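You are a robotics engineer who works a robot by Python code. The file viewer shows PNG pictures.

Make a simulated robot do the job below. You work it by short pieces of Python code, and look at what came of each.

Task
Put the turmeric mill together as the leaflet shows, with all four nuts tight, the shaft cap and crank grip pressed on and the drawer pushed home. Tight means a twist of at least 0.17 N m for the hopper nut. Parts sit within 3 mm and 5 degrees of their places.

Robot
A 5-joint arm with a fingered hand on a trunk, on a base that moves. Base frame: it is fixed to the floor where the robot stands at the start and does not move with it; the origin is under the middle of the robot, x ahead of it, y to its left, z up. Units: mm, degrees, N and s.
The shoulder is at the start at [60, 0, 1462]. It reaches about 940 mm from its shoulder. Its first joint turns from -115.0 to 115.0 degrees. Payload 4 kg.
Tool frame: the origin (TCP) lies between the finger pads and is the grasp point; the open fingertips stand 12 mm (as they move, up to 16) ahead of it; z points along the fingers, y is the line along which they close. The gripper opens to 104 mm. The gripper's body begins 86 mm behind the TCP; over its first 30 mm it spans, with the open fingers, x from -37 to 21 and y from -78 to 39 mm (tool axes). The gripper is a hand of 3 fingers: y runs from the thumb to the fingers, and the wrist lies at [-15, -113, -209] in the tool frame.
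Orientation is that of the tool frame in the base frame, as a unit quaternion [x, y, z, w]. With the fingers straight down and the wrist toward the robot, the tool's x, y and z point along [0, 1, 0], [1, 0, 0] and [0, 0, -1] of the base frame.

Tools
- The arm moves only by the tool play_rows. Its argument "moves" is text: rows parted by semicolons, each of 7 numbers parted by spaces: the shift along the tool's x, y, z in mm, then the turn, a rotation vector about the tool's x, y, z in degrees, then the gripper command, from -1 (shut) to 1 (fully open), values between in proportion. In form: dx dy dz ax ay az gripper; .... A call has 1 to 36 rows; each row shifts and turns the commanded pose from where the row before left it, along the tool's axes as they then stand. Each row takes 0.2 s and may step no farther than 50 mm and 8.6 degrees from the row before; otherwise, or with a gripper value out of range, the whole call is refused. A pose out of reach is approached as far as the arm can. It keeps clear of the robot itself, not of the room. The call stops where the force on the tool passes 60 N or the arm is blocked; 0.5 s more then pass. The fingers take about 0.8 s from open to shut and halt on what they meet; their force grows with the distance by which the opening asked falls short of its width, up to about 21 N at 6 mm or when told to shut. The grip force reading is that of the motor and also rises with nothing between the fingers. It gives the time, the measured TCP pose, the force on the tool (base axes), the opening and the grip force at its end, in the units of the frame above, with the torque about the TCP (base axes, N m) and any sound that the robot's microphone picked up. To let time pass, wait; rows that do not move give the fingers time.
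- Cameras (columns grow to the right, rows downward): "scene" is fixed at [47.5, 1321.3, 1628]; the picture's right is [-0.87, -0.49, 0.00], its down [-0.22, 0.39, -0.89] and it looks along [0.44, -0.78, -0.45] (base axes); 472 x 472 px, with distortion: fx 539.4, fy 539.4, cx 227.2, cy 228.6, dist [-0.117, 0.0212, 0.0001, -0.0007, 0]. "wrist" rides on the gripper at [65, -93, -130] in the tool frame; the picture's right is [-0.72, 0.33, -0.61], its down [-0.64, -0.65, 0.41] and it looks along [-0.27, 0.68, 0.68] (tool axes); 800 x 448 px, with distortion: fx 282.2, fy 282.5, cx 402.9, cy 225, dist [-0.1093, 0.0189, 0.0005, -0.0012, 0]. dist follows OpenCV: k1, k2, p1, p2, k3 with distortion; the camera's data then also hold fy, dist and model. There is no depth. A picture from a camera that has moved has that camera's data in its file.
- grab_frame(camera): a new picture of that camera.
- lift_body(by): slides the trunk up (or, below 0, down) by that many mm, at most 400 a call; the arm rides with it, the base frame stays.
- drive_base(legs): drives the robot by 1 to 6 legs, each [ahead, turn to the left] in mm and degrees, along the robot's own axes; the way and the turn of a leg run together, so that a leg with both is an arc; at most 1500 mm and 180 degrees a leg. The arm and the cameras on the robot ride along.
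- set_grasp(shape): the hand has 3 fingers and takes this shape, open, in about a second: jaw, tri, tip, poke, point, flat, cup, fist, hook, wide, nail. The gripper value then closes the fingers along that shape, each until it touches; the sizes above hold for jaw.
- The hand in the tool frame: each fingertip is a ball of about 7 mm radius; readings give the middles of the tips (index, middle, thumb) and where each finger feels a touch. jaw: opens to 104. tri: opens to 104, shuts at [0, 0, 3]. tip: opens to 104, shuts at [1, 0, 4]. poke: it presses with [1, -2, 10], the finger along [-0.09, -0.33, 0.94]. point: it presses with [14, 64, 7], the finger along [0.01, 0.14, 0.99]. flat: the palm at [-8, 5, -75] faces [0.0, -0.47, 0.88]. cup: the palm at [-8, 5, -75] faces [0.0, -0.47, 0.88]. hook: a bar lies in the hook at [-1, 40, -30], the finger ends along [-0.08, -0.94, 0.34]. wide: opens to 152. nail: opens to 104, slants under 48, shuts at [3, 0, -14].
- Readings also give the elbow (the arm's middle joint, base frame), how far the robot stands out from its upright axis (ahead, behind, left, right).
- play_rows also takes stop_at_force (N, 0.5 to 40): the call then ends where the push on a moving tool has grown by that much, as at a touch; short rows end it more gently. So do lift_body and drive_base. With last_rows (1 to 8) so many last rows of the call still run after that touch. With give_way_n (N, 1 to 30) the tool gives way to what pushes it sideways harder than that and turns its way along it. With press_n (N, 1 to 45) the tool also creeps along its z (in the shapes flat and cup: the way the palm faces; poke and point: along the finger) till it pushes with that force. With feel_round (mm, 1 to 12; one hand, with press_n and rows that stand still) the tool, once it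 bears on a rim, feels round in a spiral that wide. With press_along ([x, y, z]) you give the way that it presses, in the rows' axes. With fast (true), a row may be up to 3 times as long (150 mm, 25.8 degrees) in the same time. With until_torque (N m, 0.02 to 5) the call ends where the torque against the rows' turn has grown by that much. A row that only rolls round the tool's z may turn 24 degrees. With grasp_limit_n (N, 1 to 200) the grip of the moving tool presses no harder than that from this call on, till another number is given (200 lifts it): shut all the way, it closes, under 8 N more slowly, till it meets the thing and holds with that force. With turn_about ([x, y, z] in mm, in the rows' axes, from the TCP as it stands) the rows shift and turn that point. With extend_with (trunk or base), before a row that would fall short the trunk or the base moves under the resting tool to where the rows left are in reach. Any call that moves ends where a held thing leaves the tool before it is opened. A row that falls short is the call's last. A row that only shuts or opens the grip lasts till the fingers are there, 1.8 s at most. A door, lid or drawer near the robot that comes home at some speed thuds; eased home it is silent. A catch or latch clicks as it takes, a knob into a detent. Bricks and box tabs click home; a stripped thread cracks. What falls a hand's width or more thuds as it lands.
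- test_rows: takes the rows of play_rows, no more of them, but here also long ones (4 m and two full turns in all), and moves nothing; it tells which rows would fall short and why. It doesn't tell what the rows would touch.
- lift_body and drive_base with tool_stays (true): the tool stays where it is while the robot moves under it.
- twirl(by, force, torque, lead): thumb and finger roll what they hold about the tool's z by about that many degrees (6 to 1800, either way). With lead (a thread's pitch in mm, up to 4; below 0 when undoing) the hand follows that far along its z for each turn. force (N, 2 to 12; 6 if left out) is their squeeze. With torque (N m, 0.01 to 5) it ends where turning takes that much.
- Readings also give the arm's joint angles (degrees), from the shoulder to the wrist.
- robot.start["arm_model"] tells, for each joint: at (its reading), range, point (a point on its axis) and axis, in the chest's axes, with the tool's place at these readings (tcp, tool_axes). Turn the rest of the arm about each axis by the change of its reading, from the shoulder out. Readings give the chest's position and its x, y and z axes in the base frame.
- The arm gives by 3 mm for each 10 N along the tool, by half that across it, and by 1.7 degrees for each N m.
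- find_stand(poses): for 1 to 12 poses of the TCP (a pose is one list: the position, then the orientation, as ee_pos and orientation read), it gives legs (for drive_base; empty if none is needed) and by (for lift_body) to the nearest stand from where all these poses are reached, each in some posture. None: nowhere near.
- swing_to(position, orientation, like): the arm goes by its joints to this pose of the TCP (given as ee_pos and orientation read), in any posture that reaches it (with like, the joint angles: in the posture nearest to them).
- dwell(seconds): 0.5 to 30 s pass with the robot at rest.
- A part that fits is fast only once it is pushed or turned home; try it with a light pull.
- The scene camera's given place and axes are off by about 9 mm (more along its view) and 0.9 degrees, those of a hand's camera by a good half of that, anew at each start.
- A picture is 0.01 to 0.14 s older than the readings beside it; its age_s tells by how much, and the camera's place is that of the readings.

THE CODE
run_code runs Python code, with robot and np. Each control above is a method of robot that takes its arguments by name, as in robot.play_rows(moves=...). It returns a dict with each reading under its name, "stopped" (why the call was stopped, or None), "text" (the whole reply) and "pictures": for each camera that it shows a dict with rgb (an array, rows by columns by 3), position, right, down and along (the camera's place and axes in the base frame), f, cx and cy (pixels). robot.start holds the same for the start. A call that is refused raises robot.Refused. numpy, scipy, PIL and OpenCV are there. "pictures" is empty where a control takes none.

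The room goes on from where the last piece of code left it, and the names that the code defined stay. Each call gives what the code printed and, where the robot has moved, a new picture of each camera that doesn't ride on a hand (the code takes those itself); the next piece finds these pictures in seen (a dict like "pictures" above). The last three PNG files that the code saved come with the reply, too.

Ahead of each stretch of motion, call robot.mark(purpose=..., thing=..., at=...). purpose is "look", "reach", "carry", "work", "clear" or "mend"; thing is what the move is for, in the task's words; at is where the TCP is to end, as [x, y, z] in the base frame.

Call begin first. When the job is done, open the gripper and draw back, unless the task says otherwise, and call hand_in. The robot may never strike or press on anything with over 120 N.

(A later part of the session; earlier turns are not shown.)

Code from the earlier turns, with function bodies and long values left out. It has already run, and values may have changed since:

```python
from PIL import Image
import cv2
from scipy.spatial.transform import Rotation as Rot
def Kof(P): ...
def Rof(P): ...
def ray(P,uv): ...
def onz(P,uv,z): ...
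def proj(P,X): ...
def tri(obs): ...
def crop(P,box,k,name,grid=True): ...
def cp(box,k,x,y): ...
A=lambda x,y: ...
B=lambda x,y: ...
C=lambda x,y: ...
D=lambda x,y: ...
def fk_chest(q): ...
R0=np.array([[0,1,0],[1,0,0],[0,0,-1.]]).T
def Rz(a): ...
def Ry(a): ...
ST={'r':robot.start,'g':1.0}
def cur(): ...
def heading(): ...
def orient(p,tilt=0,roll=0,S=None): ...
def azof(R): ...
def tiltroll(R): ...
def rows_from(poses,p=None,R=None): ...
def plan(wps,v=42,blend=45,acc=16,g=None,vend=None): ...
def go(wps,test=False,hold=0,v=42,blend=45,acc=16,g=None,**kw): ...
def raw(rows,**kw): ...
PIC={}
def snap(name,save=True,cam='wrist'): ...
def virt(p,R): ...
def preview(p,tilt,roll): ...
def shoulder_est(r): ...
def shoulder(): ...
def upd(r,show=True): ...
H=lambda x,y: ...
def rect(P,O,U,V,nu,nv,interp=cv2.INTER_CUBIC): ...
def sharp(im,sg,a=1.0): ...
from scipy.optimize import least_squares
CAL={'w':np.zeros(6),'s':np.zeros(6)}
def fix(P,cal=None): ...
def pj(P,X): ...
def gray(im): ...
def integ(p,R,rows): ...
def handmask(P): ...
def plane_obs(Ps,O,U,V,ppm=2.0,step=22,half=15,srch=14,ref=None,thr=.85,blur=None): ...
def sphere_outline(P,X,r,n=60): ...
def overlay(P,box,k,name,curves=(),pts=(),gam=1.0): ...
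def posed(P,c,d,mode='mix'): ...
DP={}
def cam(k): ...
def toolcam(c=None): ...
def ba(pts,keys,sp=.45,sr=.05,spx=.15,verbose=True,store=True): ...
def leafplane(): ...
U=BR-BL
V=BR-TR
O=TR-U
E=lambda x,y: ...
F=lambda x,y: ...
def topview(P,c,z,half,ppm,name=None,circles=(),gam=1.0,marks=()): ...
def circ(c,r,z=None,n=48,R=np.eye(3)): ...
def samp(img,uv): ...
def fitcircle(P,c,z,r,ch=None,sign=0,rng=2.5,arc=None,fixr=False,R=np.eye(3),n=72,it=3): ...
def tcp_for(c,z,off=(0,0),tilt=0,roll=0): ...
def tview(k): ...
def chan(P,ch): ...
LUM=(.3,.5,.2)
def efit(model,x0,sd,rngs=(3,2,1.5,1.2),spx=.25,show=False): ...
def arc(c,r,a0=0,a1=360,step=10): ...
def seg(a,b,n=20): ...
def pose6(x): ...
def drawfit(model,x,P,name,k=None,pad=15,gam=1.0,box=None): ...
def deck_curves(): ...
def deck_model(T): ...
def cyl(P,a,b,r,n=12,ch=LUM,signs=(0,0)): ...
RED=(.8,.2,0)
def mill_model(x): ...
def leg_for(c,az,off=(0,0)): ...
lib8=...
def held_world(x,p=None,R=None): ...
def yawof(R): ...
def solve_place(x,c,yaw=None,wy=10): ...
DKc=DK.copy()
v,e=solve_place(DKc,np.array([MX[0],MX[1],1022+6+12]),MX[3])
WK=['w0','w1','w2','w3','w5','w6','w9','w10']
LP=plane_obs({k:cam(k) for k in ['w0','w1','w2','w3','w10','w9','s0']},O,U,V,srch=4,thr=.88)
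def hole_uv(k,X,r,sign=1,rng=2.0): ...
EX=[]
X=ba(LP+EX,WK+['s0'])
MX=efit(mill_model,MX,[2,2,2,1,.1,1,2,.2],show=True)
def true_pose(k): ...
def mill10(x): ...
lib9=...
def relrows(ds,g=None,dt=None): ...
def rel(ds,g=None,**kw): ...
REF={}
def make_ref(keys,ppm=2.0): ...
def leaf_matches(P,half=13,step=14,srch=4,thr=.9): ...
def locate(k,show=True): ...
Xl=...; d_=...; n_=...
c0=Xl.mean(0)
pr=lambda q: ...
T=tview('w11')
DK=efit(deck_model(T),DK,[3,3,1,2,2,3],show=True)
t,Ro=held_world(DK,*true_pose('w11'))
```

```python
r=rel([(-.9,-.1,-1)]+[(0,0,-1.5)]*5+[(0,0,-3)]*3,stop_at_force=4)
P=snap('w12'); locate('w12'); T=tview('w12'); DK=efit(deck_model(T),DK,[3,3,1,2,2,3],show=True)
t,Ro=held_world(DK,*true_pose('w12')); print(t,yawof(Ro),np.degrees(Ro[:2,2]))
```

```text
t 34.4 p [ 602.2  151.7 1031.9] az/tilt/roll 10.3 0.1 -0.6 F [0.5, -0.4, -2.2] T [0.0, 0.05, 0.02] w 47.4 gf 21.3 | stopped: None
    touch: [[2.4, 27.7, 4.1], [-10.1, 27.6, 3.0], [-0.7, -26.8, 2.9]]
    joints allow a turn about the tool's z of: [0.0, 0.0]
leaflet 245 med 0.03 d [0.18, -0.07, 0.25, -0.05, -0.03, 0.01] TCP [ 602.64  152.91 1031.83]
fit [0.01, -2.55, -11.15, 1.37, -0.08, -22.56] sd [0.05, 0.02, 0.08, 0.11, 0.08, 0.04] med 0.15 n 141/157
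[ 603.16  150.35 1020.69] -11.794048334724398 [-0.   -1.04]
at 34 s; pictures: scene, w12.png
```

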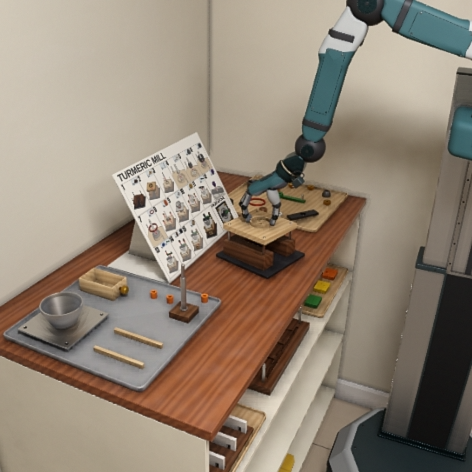

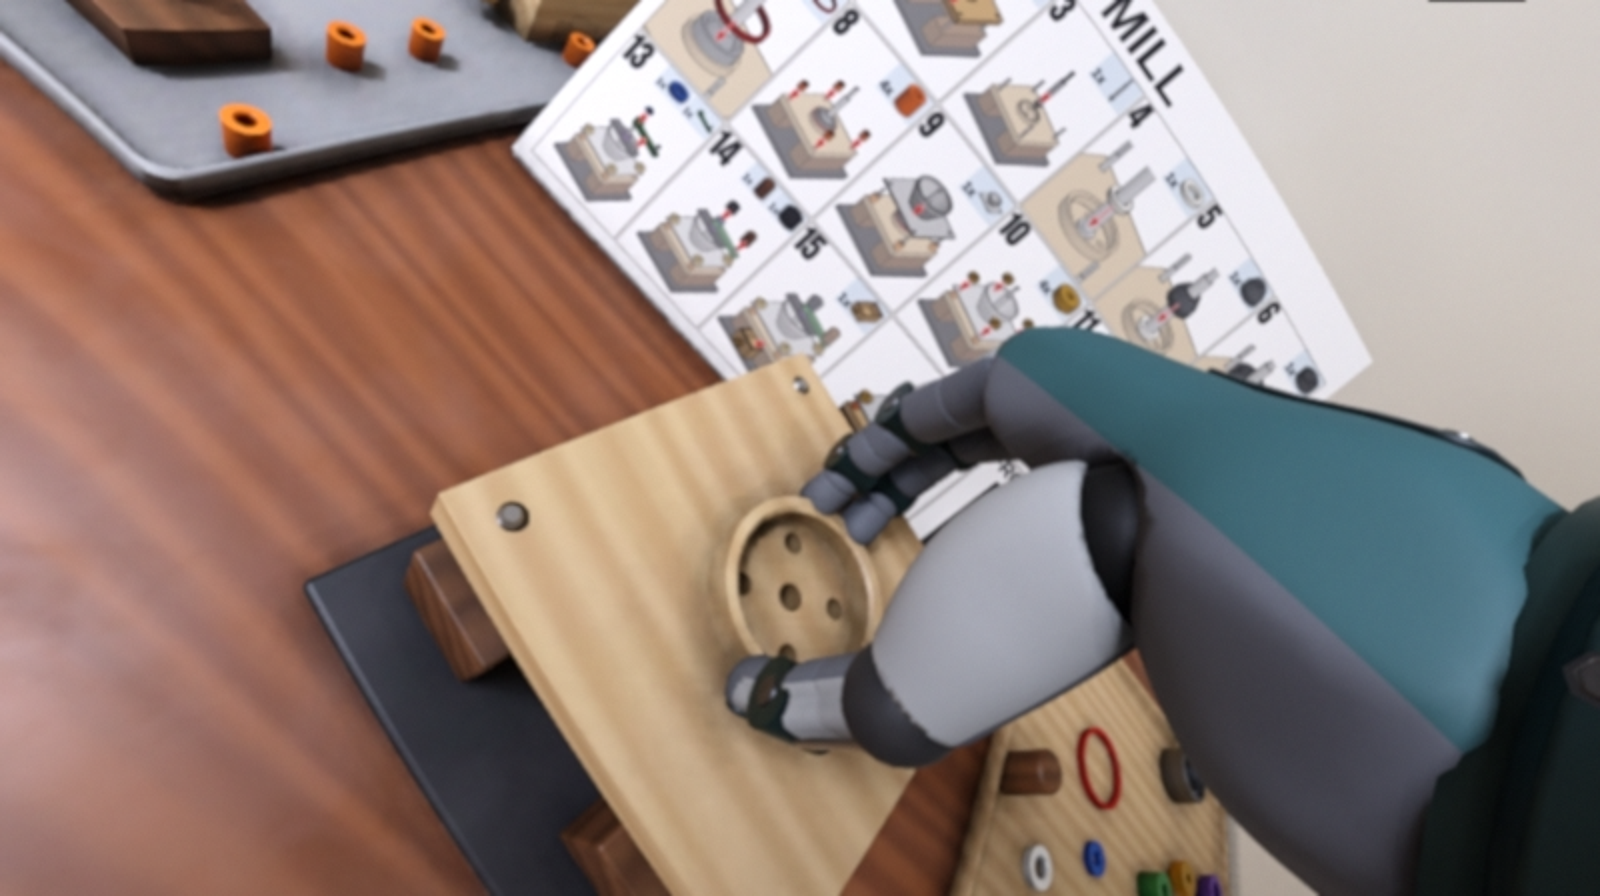

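```python
r=rel([(0,0,-5)]*6+[(0,0,-2)]*6,stop_at_force=6)
P=snap('w13'); locate('w13'); T=tview('w13'); DK=efit(deck_model(T),DK,[3,3,1,2,2,3],show=True)
t,Ro=held_world(DK,*true_pose('w13')); print(t,yawof(Ro),np.degrees(Ro[:2,2]))
```

```text
t 37.1 p [603.8 152.3 998.3] az/tilt/roll 10.3 0.1 -0.6 F [-1.3, 0.2, 0.9] T [-0.03, 0.06, -0.02] w 47.4 gf 21.1 | stopped: stopped in row 11: the force on the tool changed by as much as was asked; the commanded pose now lies on the row's line, as far along as the tool got
    touch: [[4.0, 27.9, 4.2], [-9.8, 28.0, 2.7], [0.0, -28.3, 2.7]]
    joints allow a turn about the tool's z of: [0.0, 0.0]
    stopped in row 11: the force on the tool changed by as much as was asked; the commanded pose now lies on the row's line, as far along as the tool got
leaflet 235 med 0.03 d [-0.0, -0.25, -0.32, -0.02, 0.03, 0.03] TCP [603.16 152.74 997.51]
fit [-0.37, -2.7, -10.87, 0.95, 0.17, -22.64] sd [0.05, 0.03, 0.08, 0.12, 0.09, 0.04] med 0.08 n 130/157
[603.33 149.95 986.65] -11.90638829725281 [ 0.18 -0.56]
at 37 s; pictures: scene, w13.png
```

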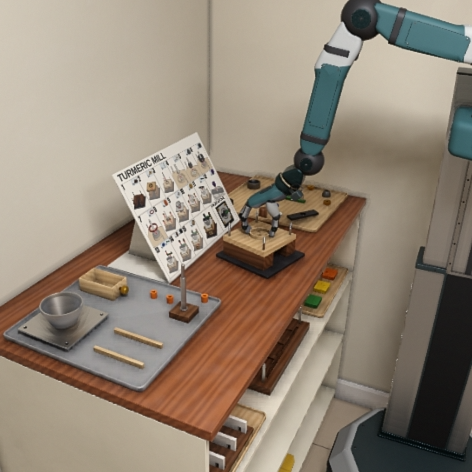

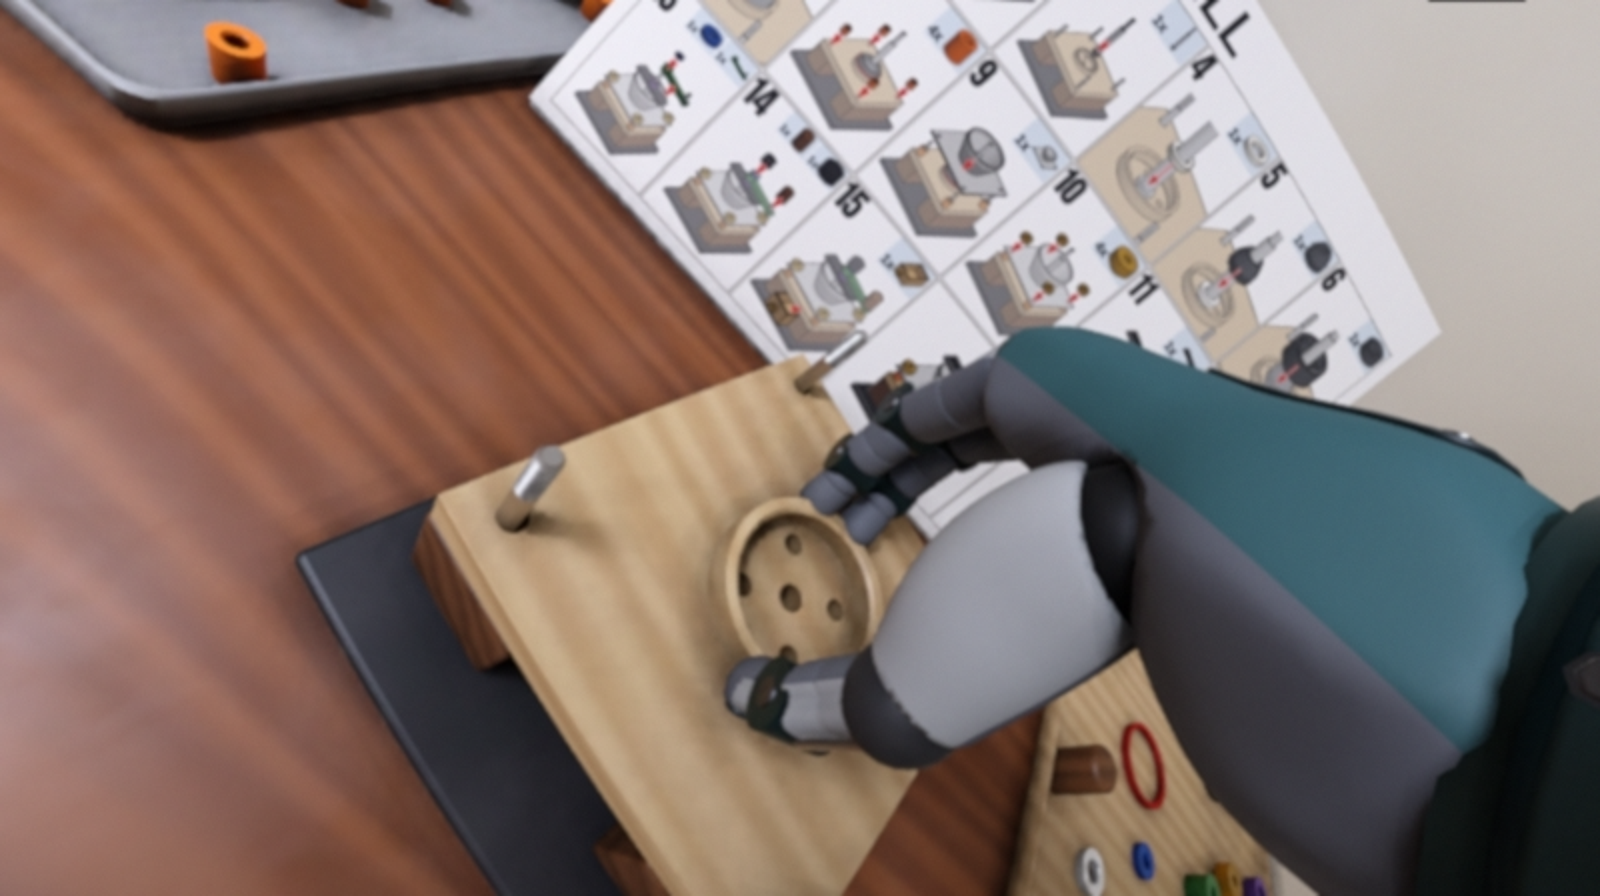

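```python
robot.mark(purpose='clear',thing='wooden deck plate',at=[603,155,1060])
r=rel([(0,0,0,0,0,.25),(0,0,1,0,0,.35),(0,0,4,0,0,.35),(0,0,14),(0,0,22),(0,2,16),(0,2,7)])
P=snap('w14'); locate('w14')
def deck_w(P):
    def m(x):
        t,R=pose6(x); return [(P,c@R.T+t,sg,LUM) for c,sg in [(arc((0,0,0),4.1,step=15),1)]+[(arc((12.6*a,12.6*b,0),3.2,step=30),1) for a,b in [(1,1),(1,-1),(-1,1),(-1,-1)]]+[(seg((50,70,0),(-50,70,0),40),-1),(seg((70,25,0),(70,50,0),10),-1)]]
    return m
DW=efit(deck_w(cam('w14')),[603.3,150.4,986.3,0,0,-11.9],[2,2,.5,.05,.05,1],show=True); drawfit(deck_w(cam('w14')),DW,cam('w14'),'a.png')
```

```text
t 39.5 p [ 602.7  157.4 1062.7] az/tilt/roll 10.5 0.3 -0.9 F [0.9, -0.2, 0.1] T [-0.03, 0.03, 0.0] w 69.4 gf 0.1 | stopped: None
    joints allow a turn about the tool's z of: [0.0, 0.0]
leaflet 268 med 0.05 d [0.25, -0.98, -0.28, -0.01, 0.03, -0.02] TCP [ 602.78  156.5  1061.88]
fit [602.87, 150.28, 987.72, 0.02, -0.01, -12.1] sd [0.08, 0.03, 0.13, 0.05, 0.04, 0.06] med 0.07 n 126/127
at 39 s; pictures: scene, w14.png, a.png
```

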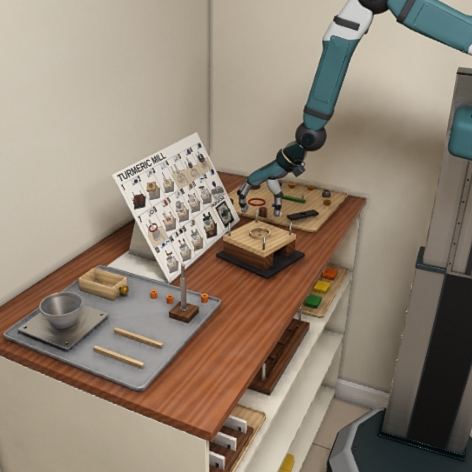

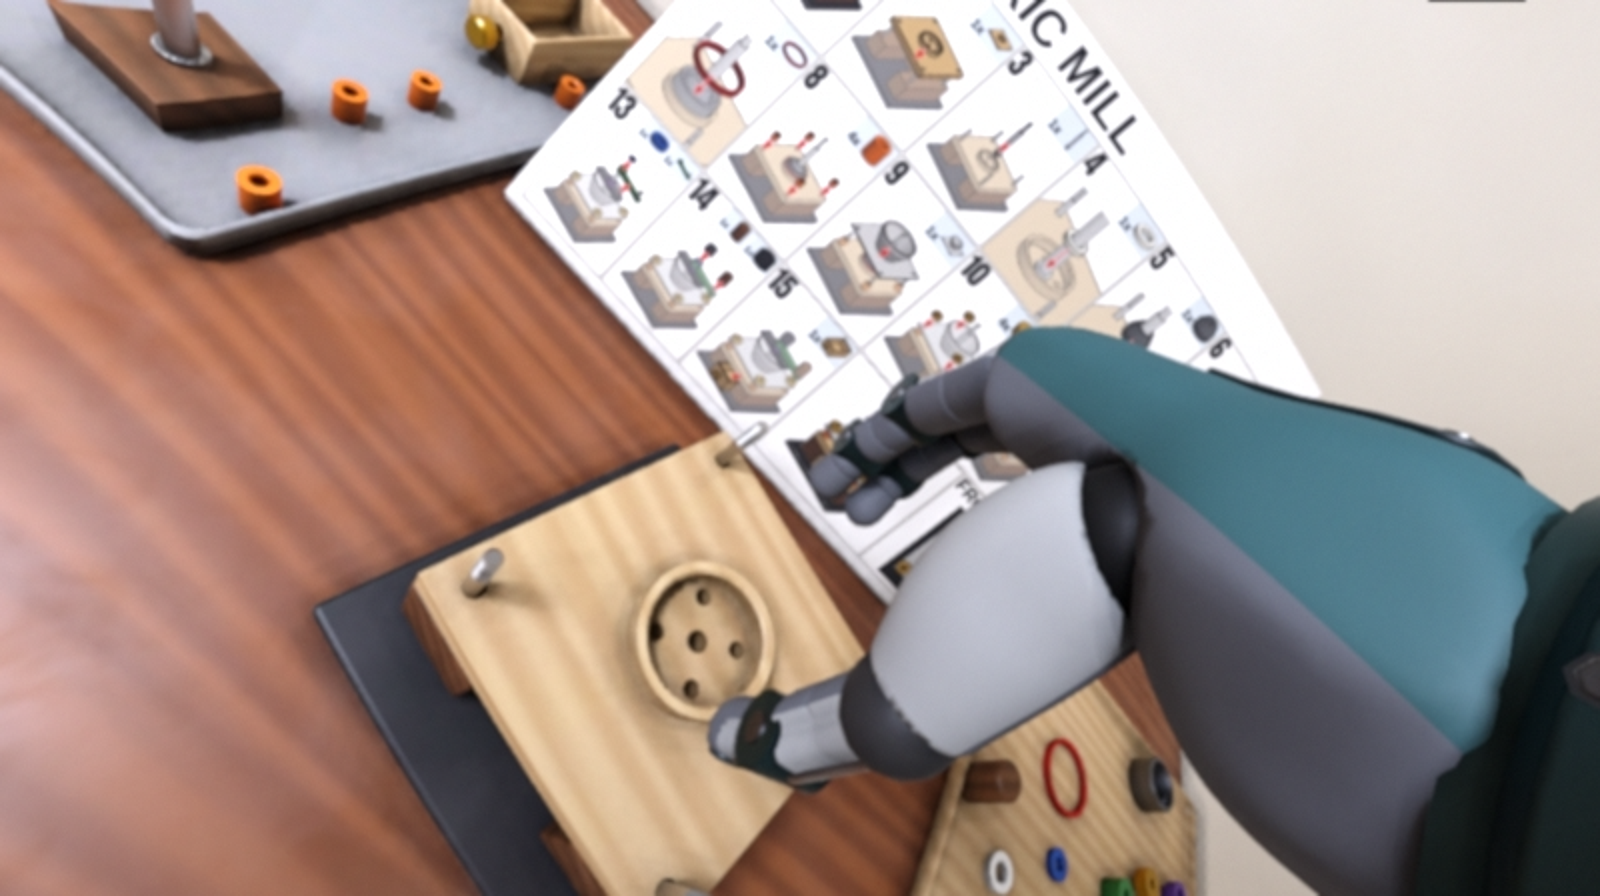

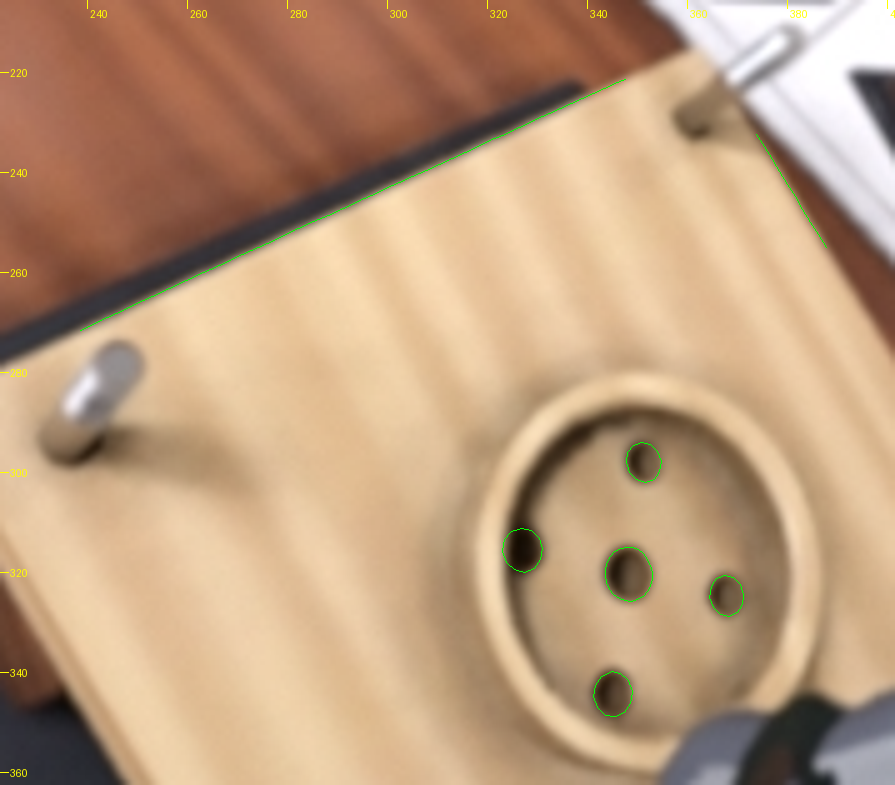

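```python
t=tcp_for((623.1,491.3),1072,(-2,0))
robot.mark(purpose='reach',thing='shaft',at=[t[0],t[1],1010])
r=go([(618,420,1085,0,0,-.2),(t[0],t[1],1072,0,0,-.2)],v=45)
P=snap('w15'); print(r['fingertips'])
def shaft_m(keys):
    def m(x):
        b=np.array([x[0],x[1],943.]); ax=np.array([x[2],x[3],57.3]); ax/=np.linalg.norm(ax); out=[]
        for k in keys:
            P=cam(k); out+=cyl(P,b+ax*12,b+ax*74,x[4],20,(1,0,-.8))+cyl(P,b+ax*88,b+ax*108,x[5],10,(1,0,-.8))
        return out
    return m
SX=efit(shaft_m(['w3','w9']),[623.1,491.3,0,0,6,4],[2,2,1,1,1,1],show=True)
drawfit(shaft_m(['w15']),SX,cam('w15'),'a.png',pad=30); drawfit(shaft_m(['w9']),SX,cam('w9'),'b.png',pad=30)
```

```text
t 42.1 p [ 622.1  492.5 1072.1] az/tilt/roll 38.3 -0.5 0.3 F [0.7, -0.1, 0.0] T [0.01, 0.03, -0.01] w 43.2 gf 0.1 | stopped: None
    joints allow a turn about the tool's z of: [0.0, 0.0]
[[5.8, 28.0, 3.3], [-11.5, 27.8, 3.8], [0.0, -29.1, 2.7]]
fit [622.96, 491.14, -0.39, -1.61, 5.67, 3.84] sd [0.14, 0.38, 0.1, 0.29, 0.04, 0.03] med 0.19 n 84/120
at 42 s; pictures: scene, w15.png, a.png, b.png
```

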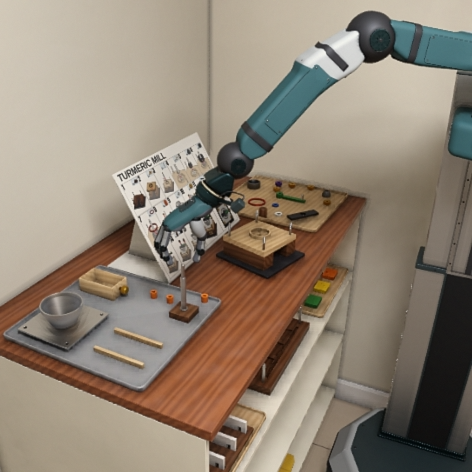

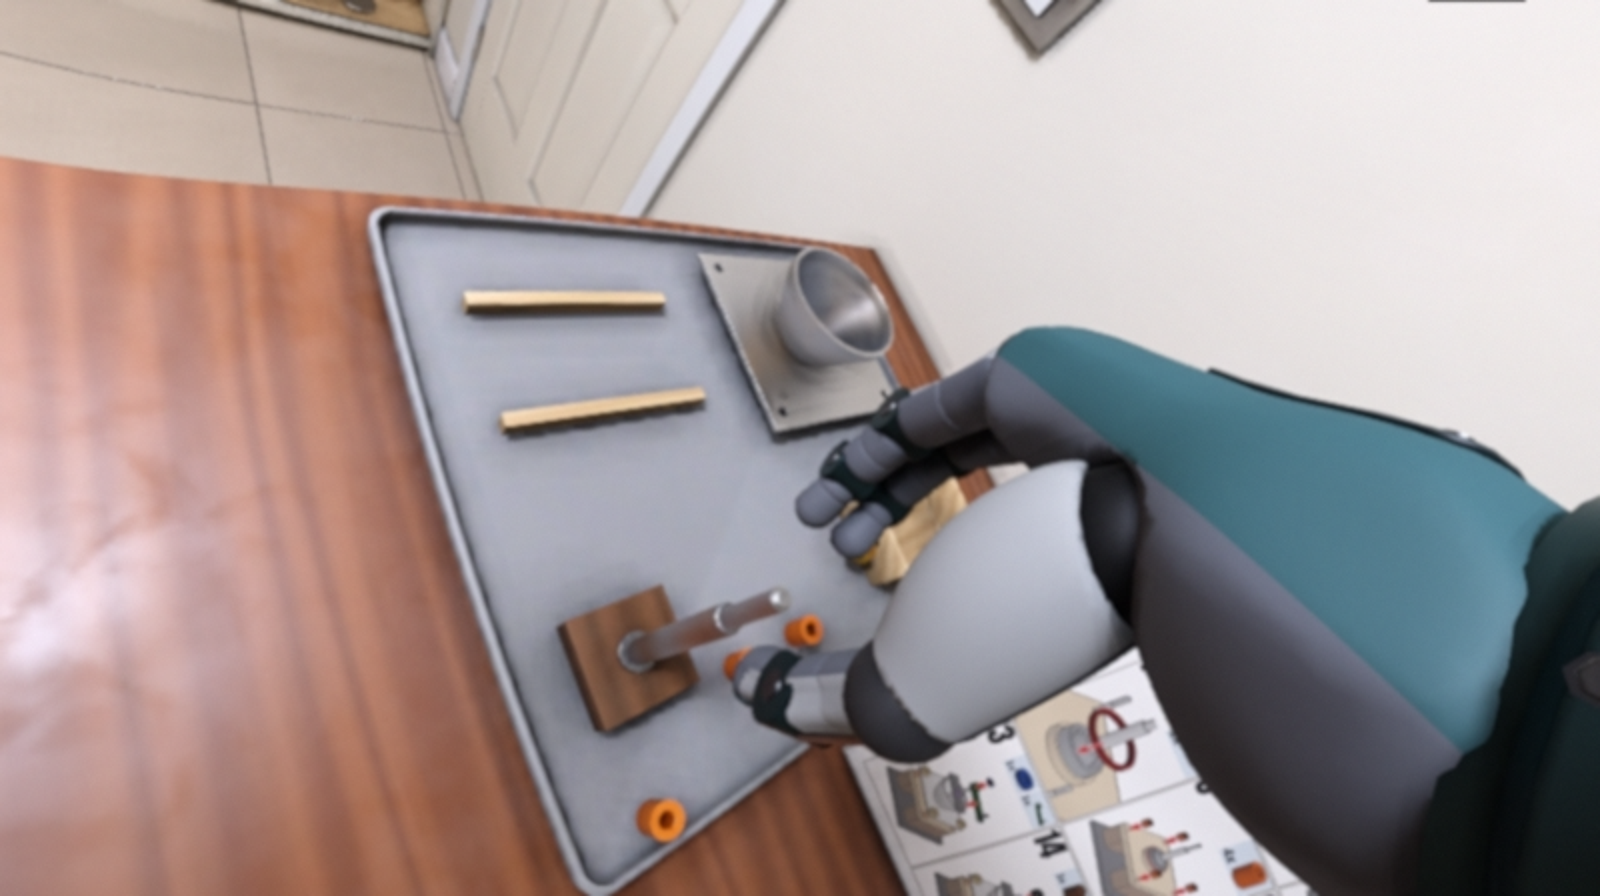

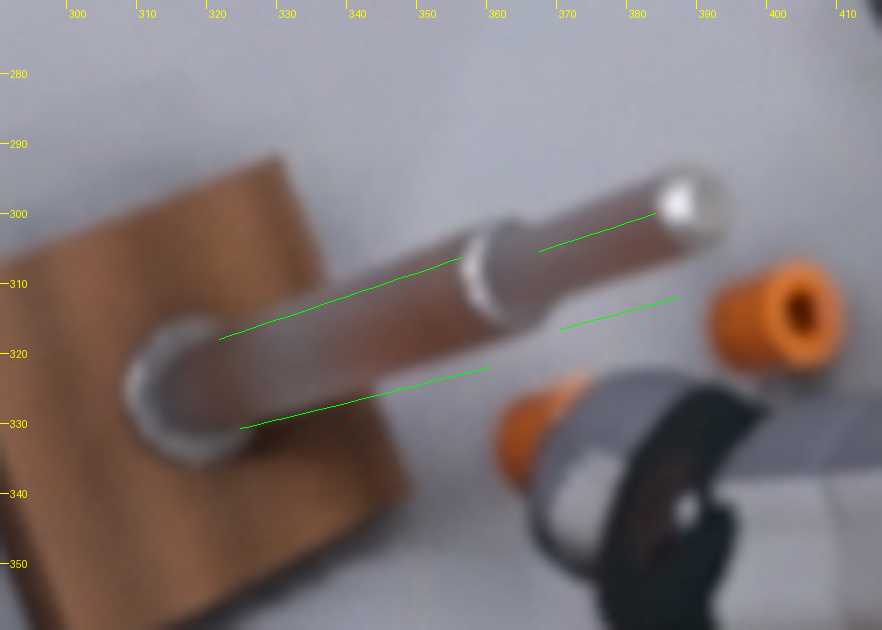

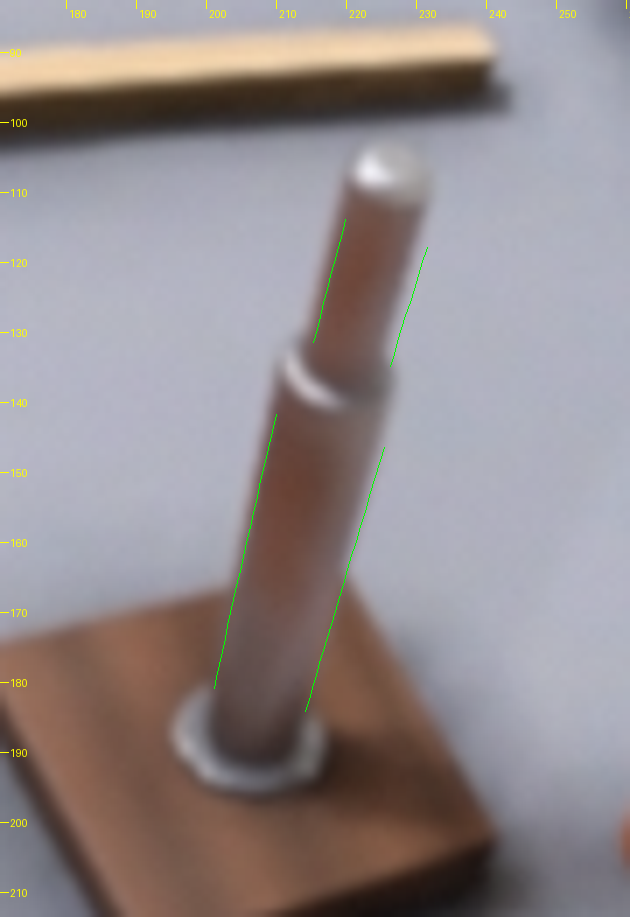

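```python
for nm,o in {'top':{'w15':(389.3,298.8),'w9':(226,107.0),'w3':F(121,362)},'step':{'w15':(363.5,308.5),'w9':(218.3,135.2),'w3':F(178,523)},'col':{'w15':(318.2,325.2),'w9':(206.3,187.6),'w3':F(279,810)}}.items():
    print(nm,*tri([(cam(k),uv) for k,uv in o.items()]))
SX=efit(lambda x:[(P,X,s_,LUM) for P,X,s_,_ in shaft_m(['w15','w9','w3'])(x)],[623.1,491.3,0,0,6,4],[2,2,1,1,.3,.3],rngs=(2,1.5,1.2),show=True)
drawfit(shaft_m(['w15']),SX,cam('w15'),'a.png',pad=30); print(true_pose('w15')[0])
```

```text
top [ 622.87  491.54 1056.19] [0.2, 0.2, 0.4]
step [ 622.7   491.56 1024.86] [0.1, 0.2, 0.3]
col [623.   491.67 943.37] [0.1, 0.2, 0.1]
fit [623.02, 491.13, -0.02, 0.06, 5.85, 3.82] sd [0.05, 0.08, 0.04, 0.06, 0.02, 0.02] med 0.17 n 167/180
[ 621.92  492.61 1071.63]
at 42 s; pictures: a.png
```

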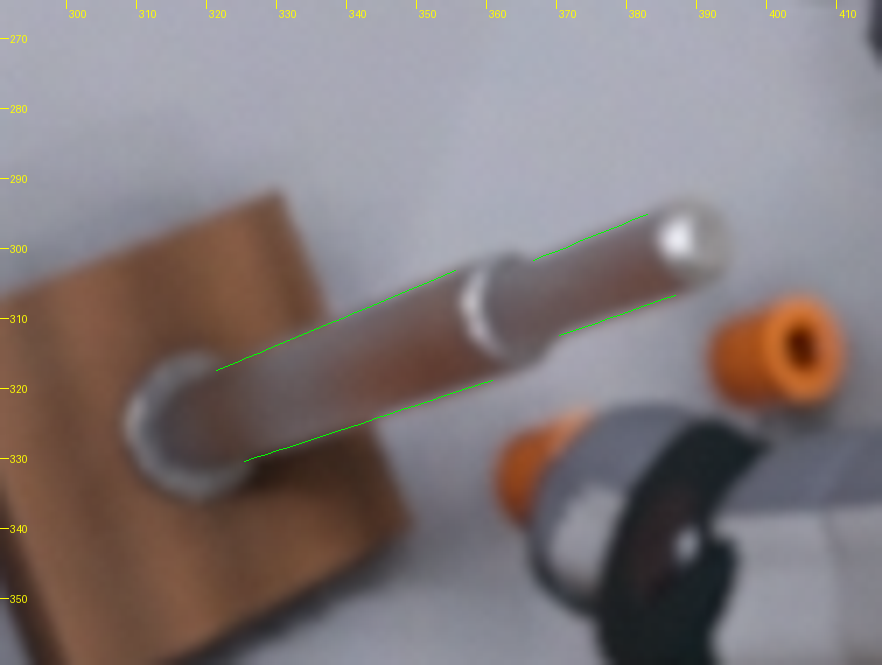

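```python
t=tcp_for((623.0,491.4),1015,(-2.4,-.3))
r=go([(t[0],t[1],1050,0,0,-.3),(t[0],t[1],t[2],0,0,-.45)],v=24,blend=10)
r=raw([[0,0,0,0,0,0,-1]]*3,grasp_limit_n=14); print(r['fingertips'])
P=snap('w16')
```

```text
t 43.4 p [ 621.9  493.  1012.8] az/tilt/roll 38.3 0.1 0.1 F [-0.4, -0.3, 0.1] T [0.0, -0.01, -0.03] w 26.5 gf 0.1 | stopped: None
    joints allow a turn about the tool's z of: [0.0, 0.0]
t 45.1 p [ 622.1  492.9 1013.1] az/tilt/roll 38.3 0.1 0.1 F [0.1, 0.2, 0.5] T [0.01, -0.02, -0.03] w 2.7 gf 9.1 | stopped: None
    mean force: [0.12, 0.02, 0.03]
    touch: [[2.2, 2.1, 3.0], [-8.1, 7.3, 4.1], [-0.2, -2.9, 2.7]]
    joints allow a turn about the tool's z of: [0.0, 0.0]
[[6.2, 2.8, 2.9], [-11.0, 10.6, 3.6], [0.2, -7.2, 1.7]]
at 45 s; pictures: scene, w16.png
```

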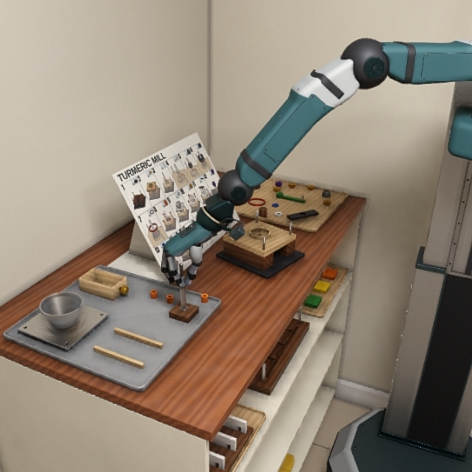

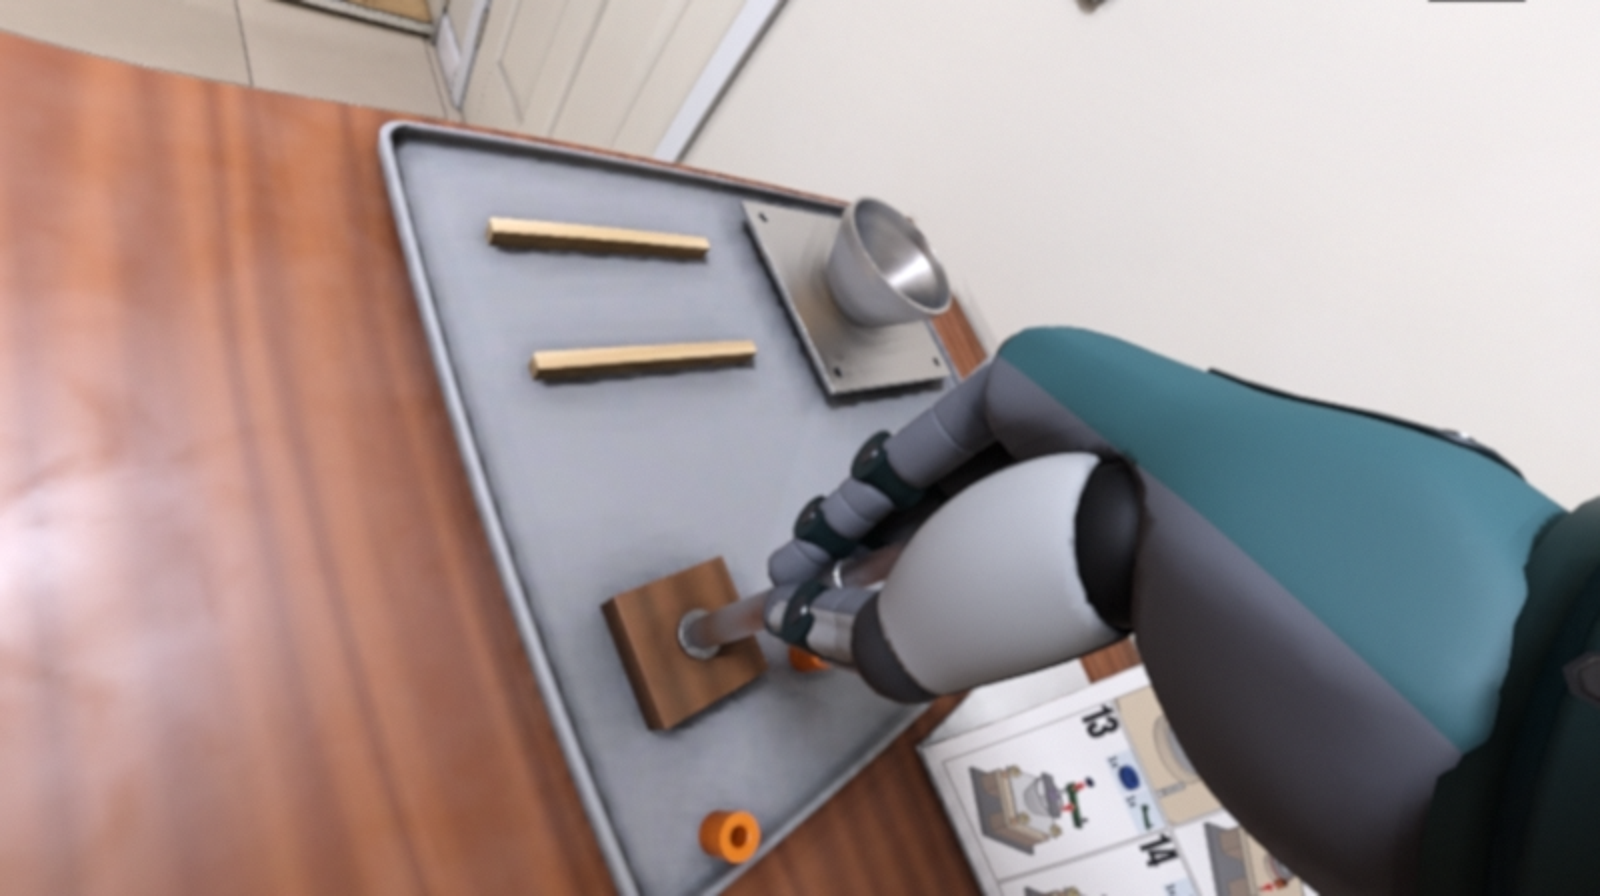

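```python
robot.mark(purpose='carry',thing='shaft',at=[603,150,1058])
r=rel([(0,0,2),(0,0,5),(0,0,8),(0,0,10),(0,0,14),(0,0,18),(0,0,14),(0,0,7),(0,0,0),(0,0,0)]); print(r['fingertips'])
P=snap('w17'); crop(P,(320,260,460,350),9,'a.png'); crop(PIC['w16'],(320,260,460,350),9,'b.png')
```

```text
t 47.2 p [ 622.7  493.3 1091.9] az/tilt/roll 38.3 0.1 0.1 F [0.0, -0.7, -1.2] T [0.03, 0.0, 0.01] w 2.2 gf 14.4 | stopped: None
    mean force: [-0.13, -0.01, -0.69]
    touch: [-, [-7.8, 7.1, 4.2], [1.0, -3.0, 2.5]]
    joints allow a turn about the tool's z of: [0.0, 0.0]
[[6.5, 1.7, 2.9], [-11.8, 10.7, 4.1], [1.1, -8.5, 1.7]]
at 47 s; pictures: scene, w17.png, a.png, b.png
```

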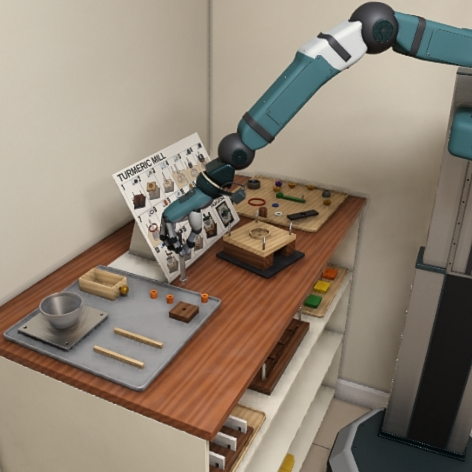

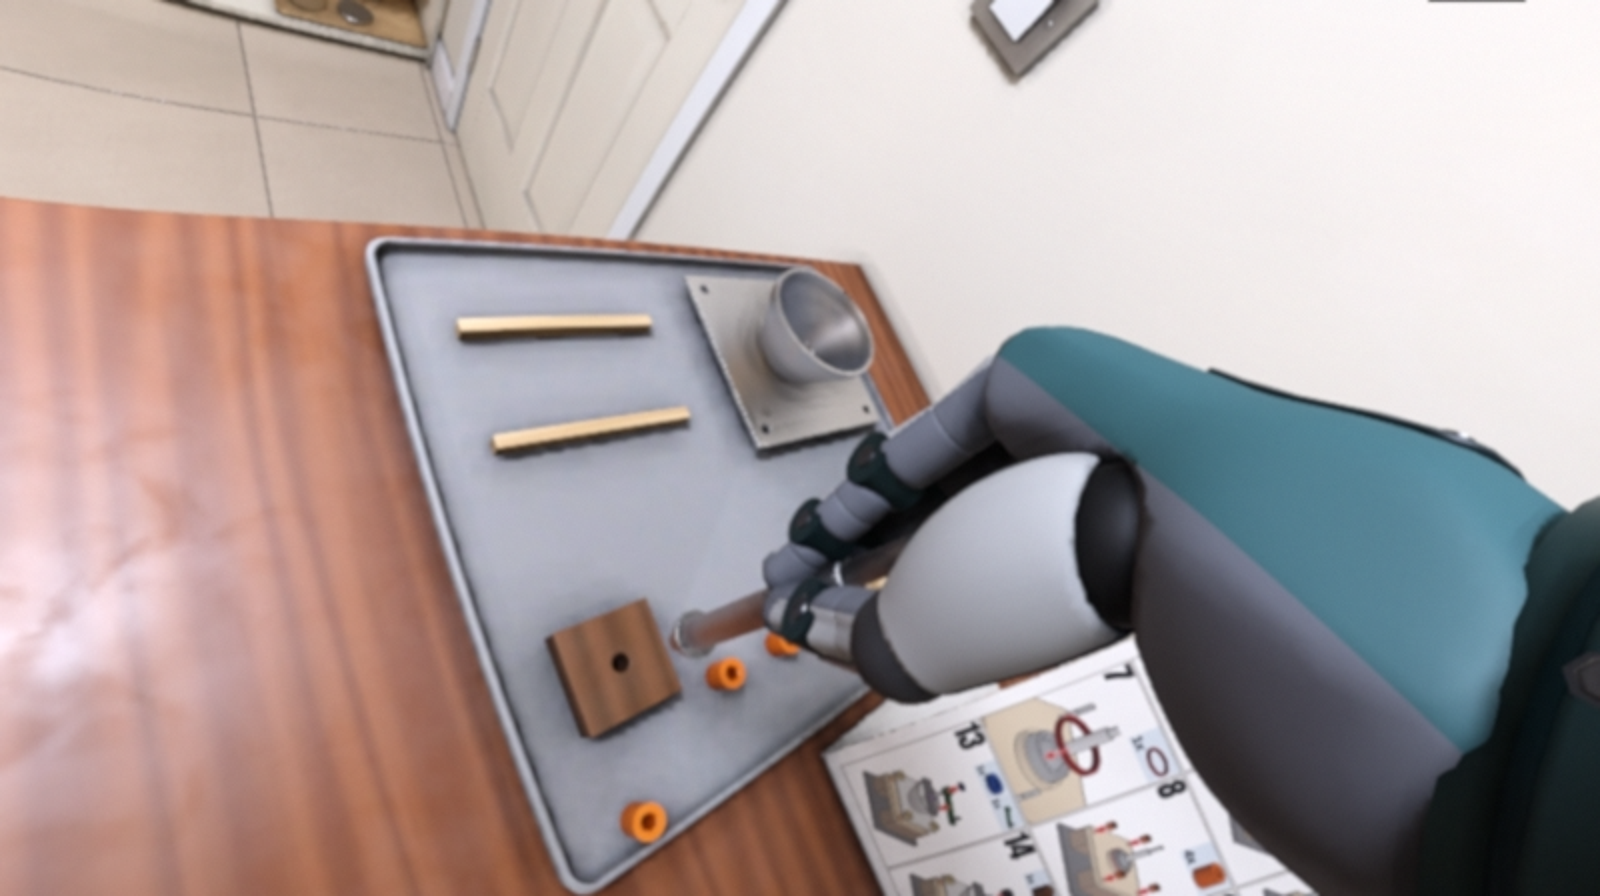

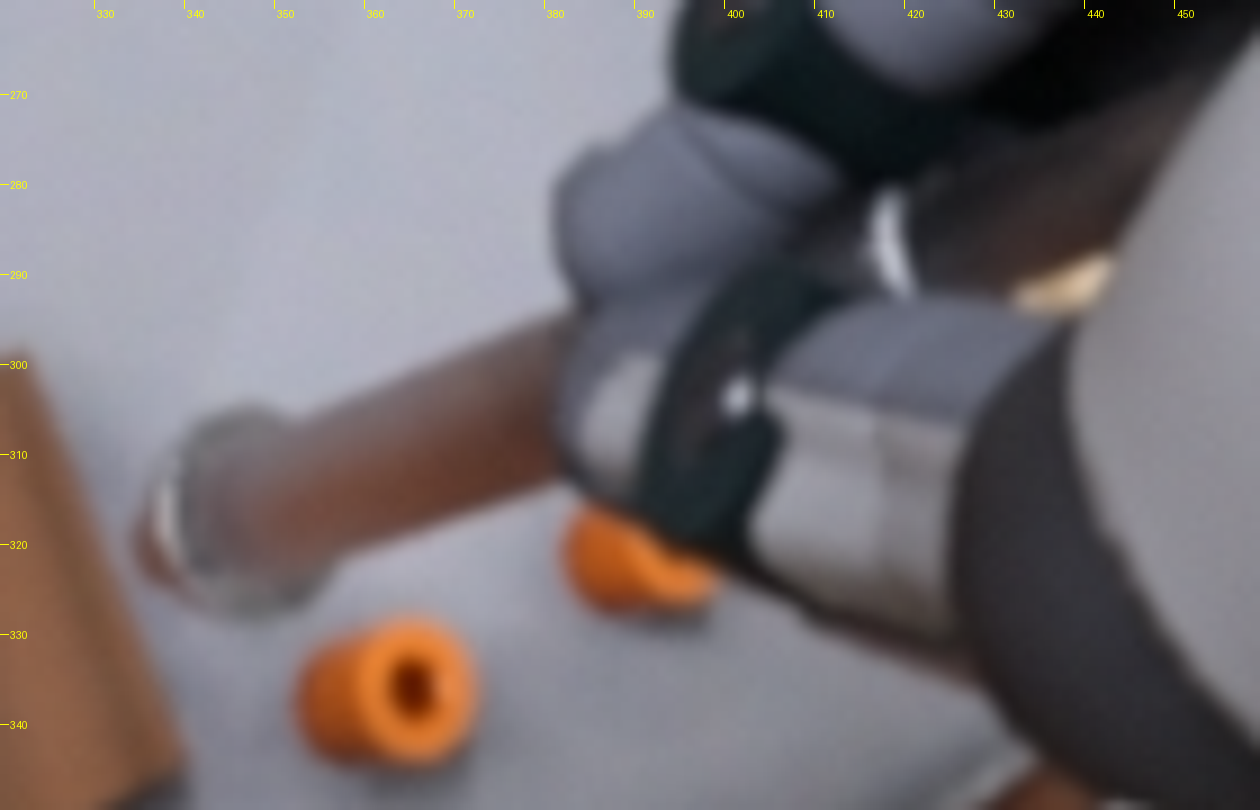

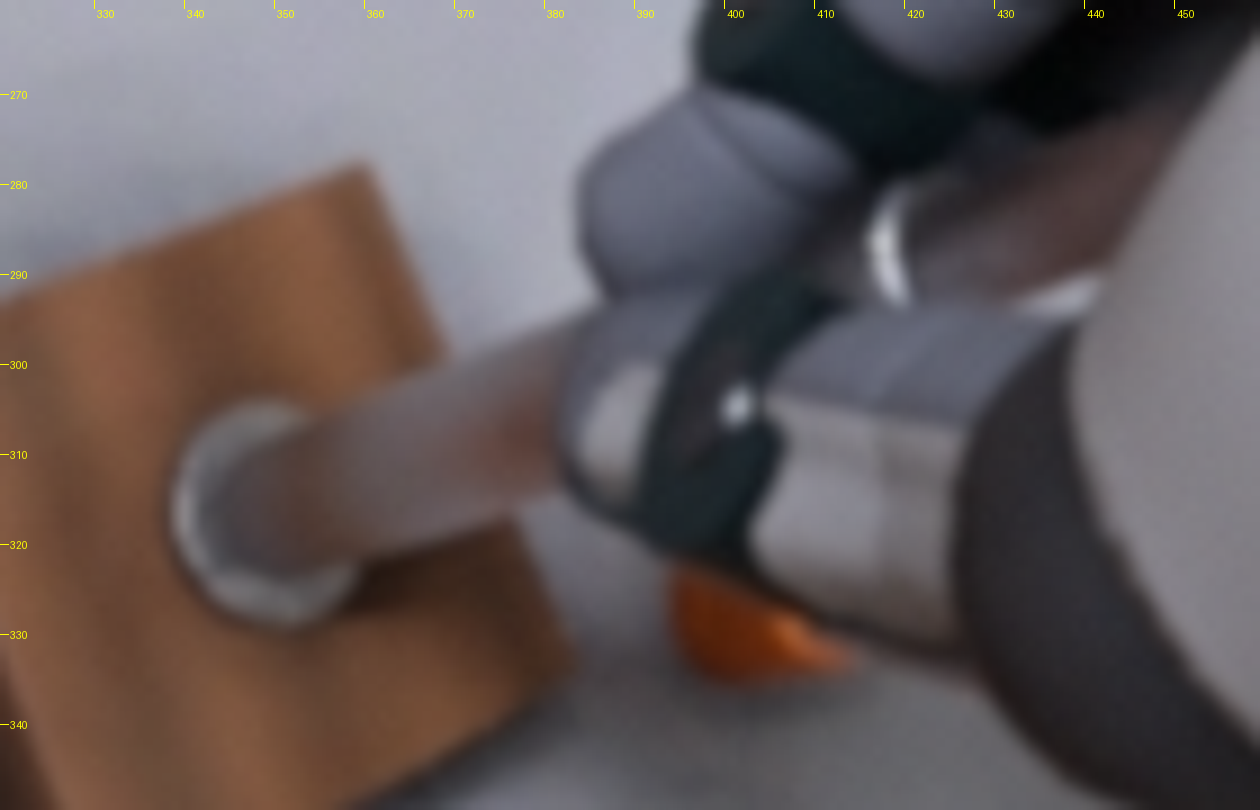

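```python
def shaft_hand(k,col,hl):
    T=tview(k); c=onz(T,col,-69.5); h=onz(T,hl,-0+11.9); return c,h
c16,h16=shaft_hand('w16',(349.3,316.5),(417.5,287)); c17,h17=shaft_hand('w17',(347.4,316.4),(418.3,286.3)); print(c16,h16,c17,h17)
f=fitcircle(tview('w16'),c16,-69.5,9,sign=0,rng=1.5,arc=[(60,300)]); print(f)
f=fitcircle(tview('w17'),c17,-69.5,9,sign=0,rng=1.5,arc=[(60,130),(220,300)]); print(f)
t=tcp_for((603.3,150.3),1081,(c17[1],c17[0])); print(t)
r=go([(615,420,1125),(t[0],t[1]+15,1122),t],v=36,acc=10,blend=35,hold=1)
P=snap('w18'); locate('w18'); crop(P,(310,270,420,350),11,'a.png')
```

```text
[ -0.58  -3.13 -69.5 ] [ 0.08 -0.91 11.9 ] [ -1.39  -1.75 -69.5 ] [ 0.81 -1.24 11.9 ]
[ 0.08 -3.63  9.29  0.07 44.  ]
[ 0.24 -2.8   8.82  0.24 26.  ]
[ 604.37  152.26 1081.  ]
t 50.6 p [ 603.2  153.2 1080.7] az/tilt/roll 9.8 0.2 -0.0 F [-0.1, -0.2, -1.3] T [-0.02, -0.01, -0.01] w 1.3 gf 13.8 | stopped: None
    touch: [-, [-7.5, 7.3, 4.5], [0.3, -2.9, 3.2]]
    joints allow a turn about the tool's z of: [0.0, 0.0]
leaflet 287 med 0.03 d [0.27, 0.0, 0.62, 0.12, 0.08, 0.05] TCP [ 603.42  152.96 1079.98]
at 51 s; pictures: scene, w18.png, a.png
```

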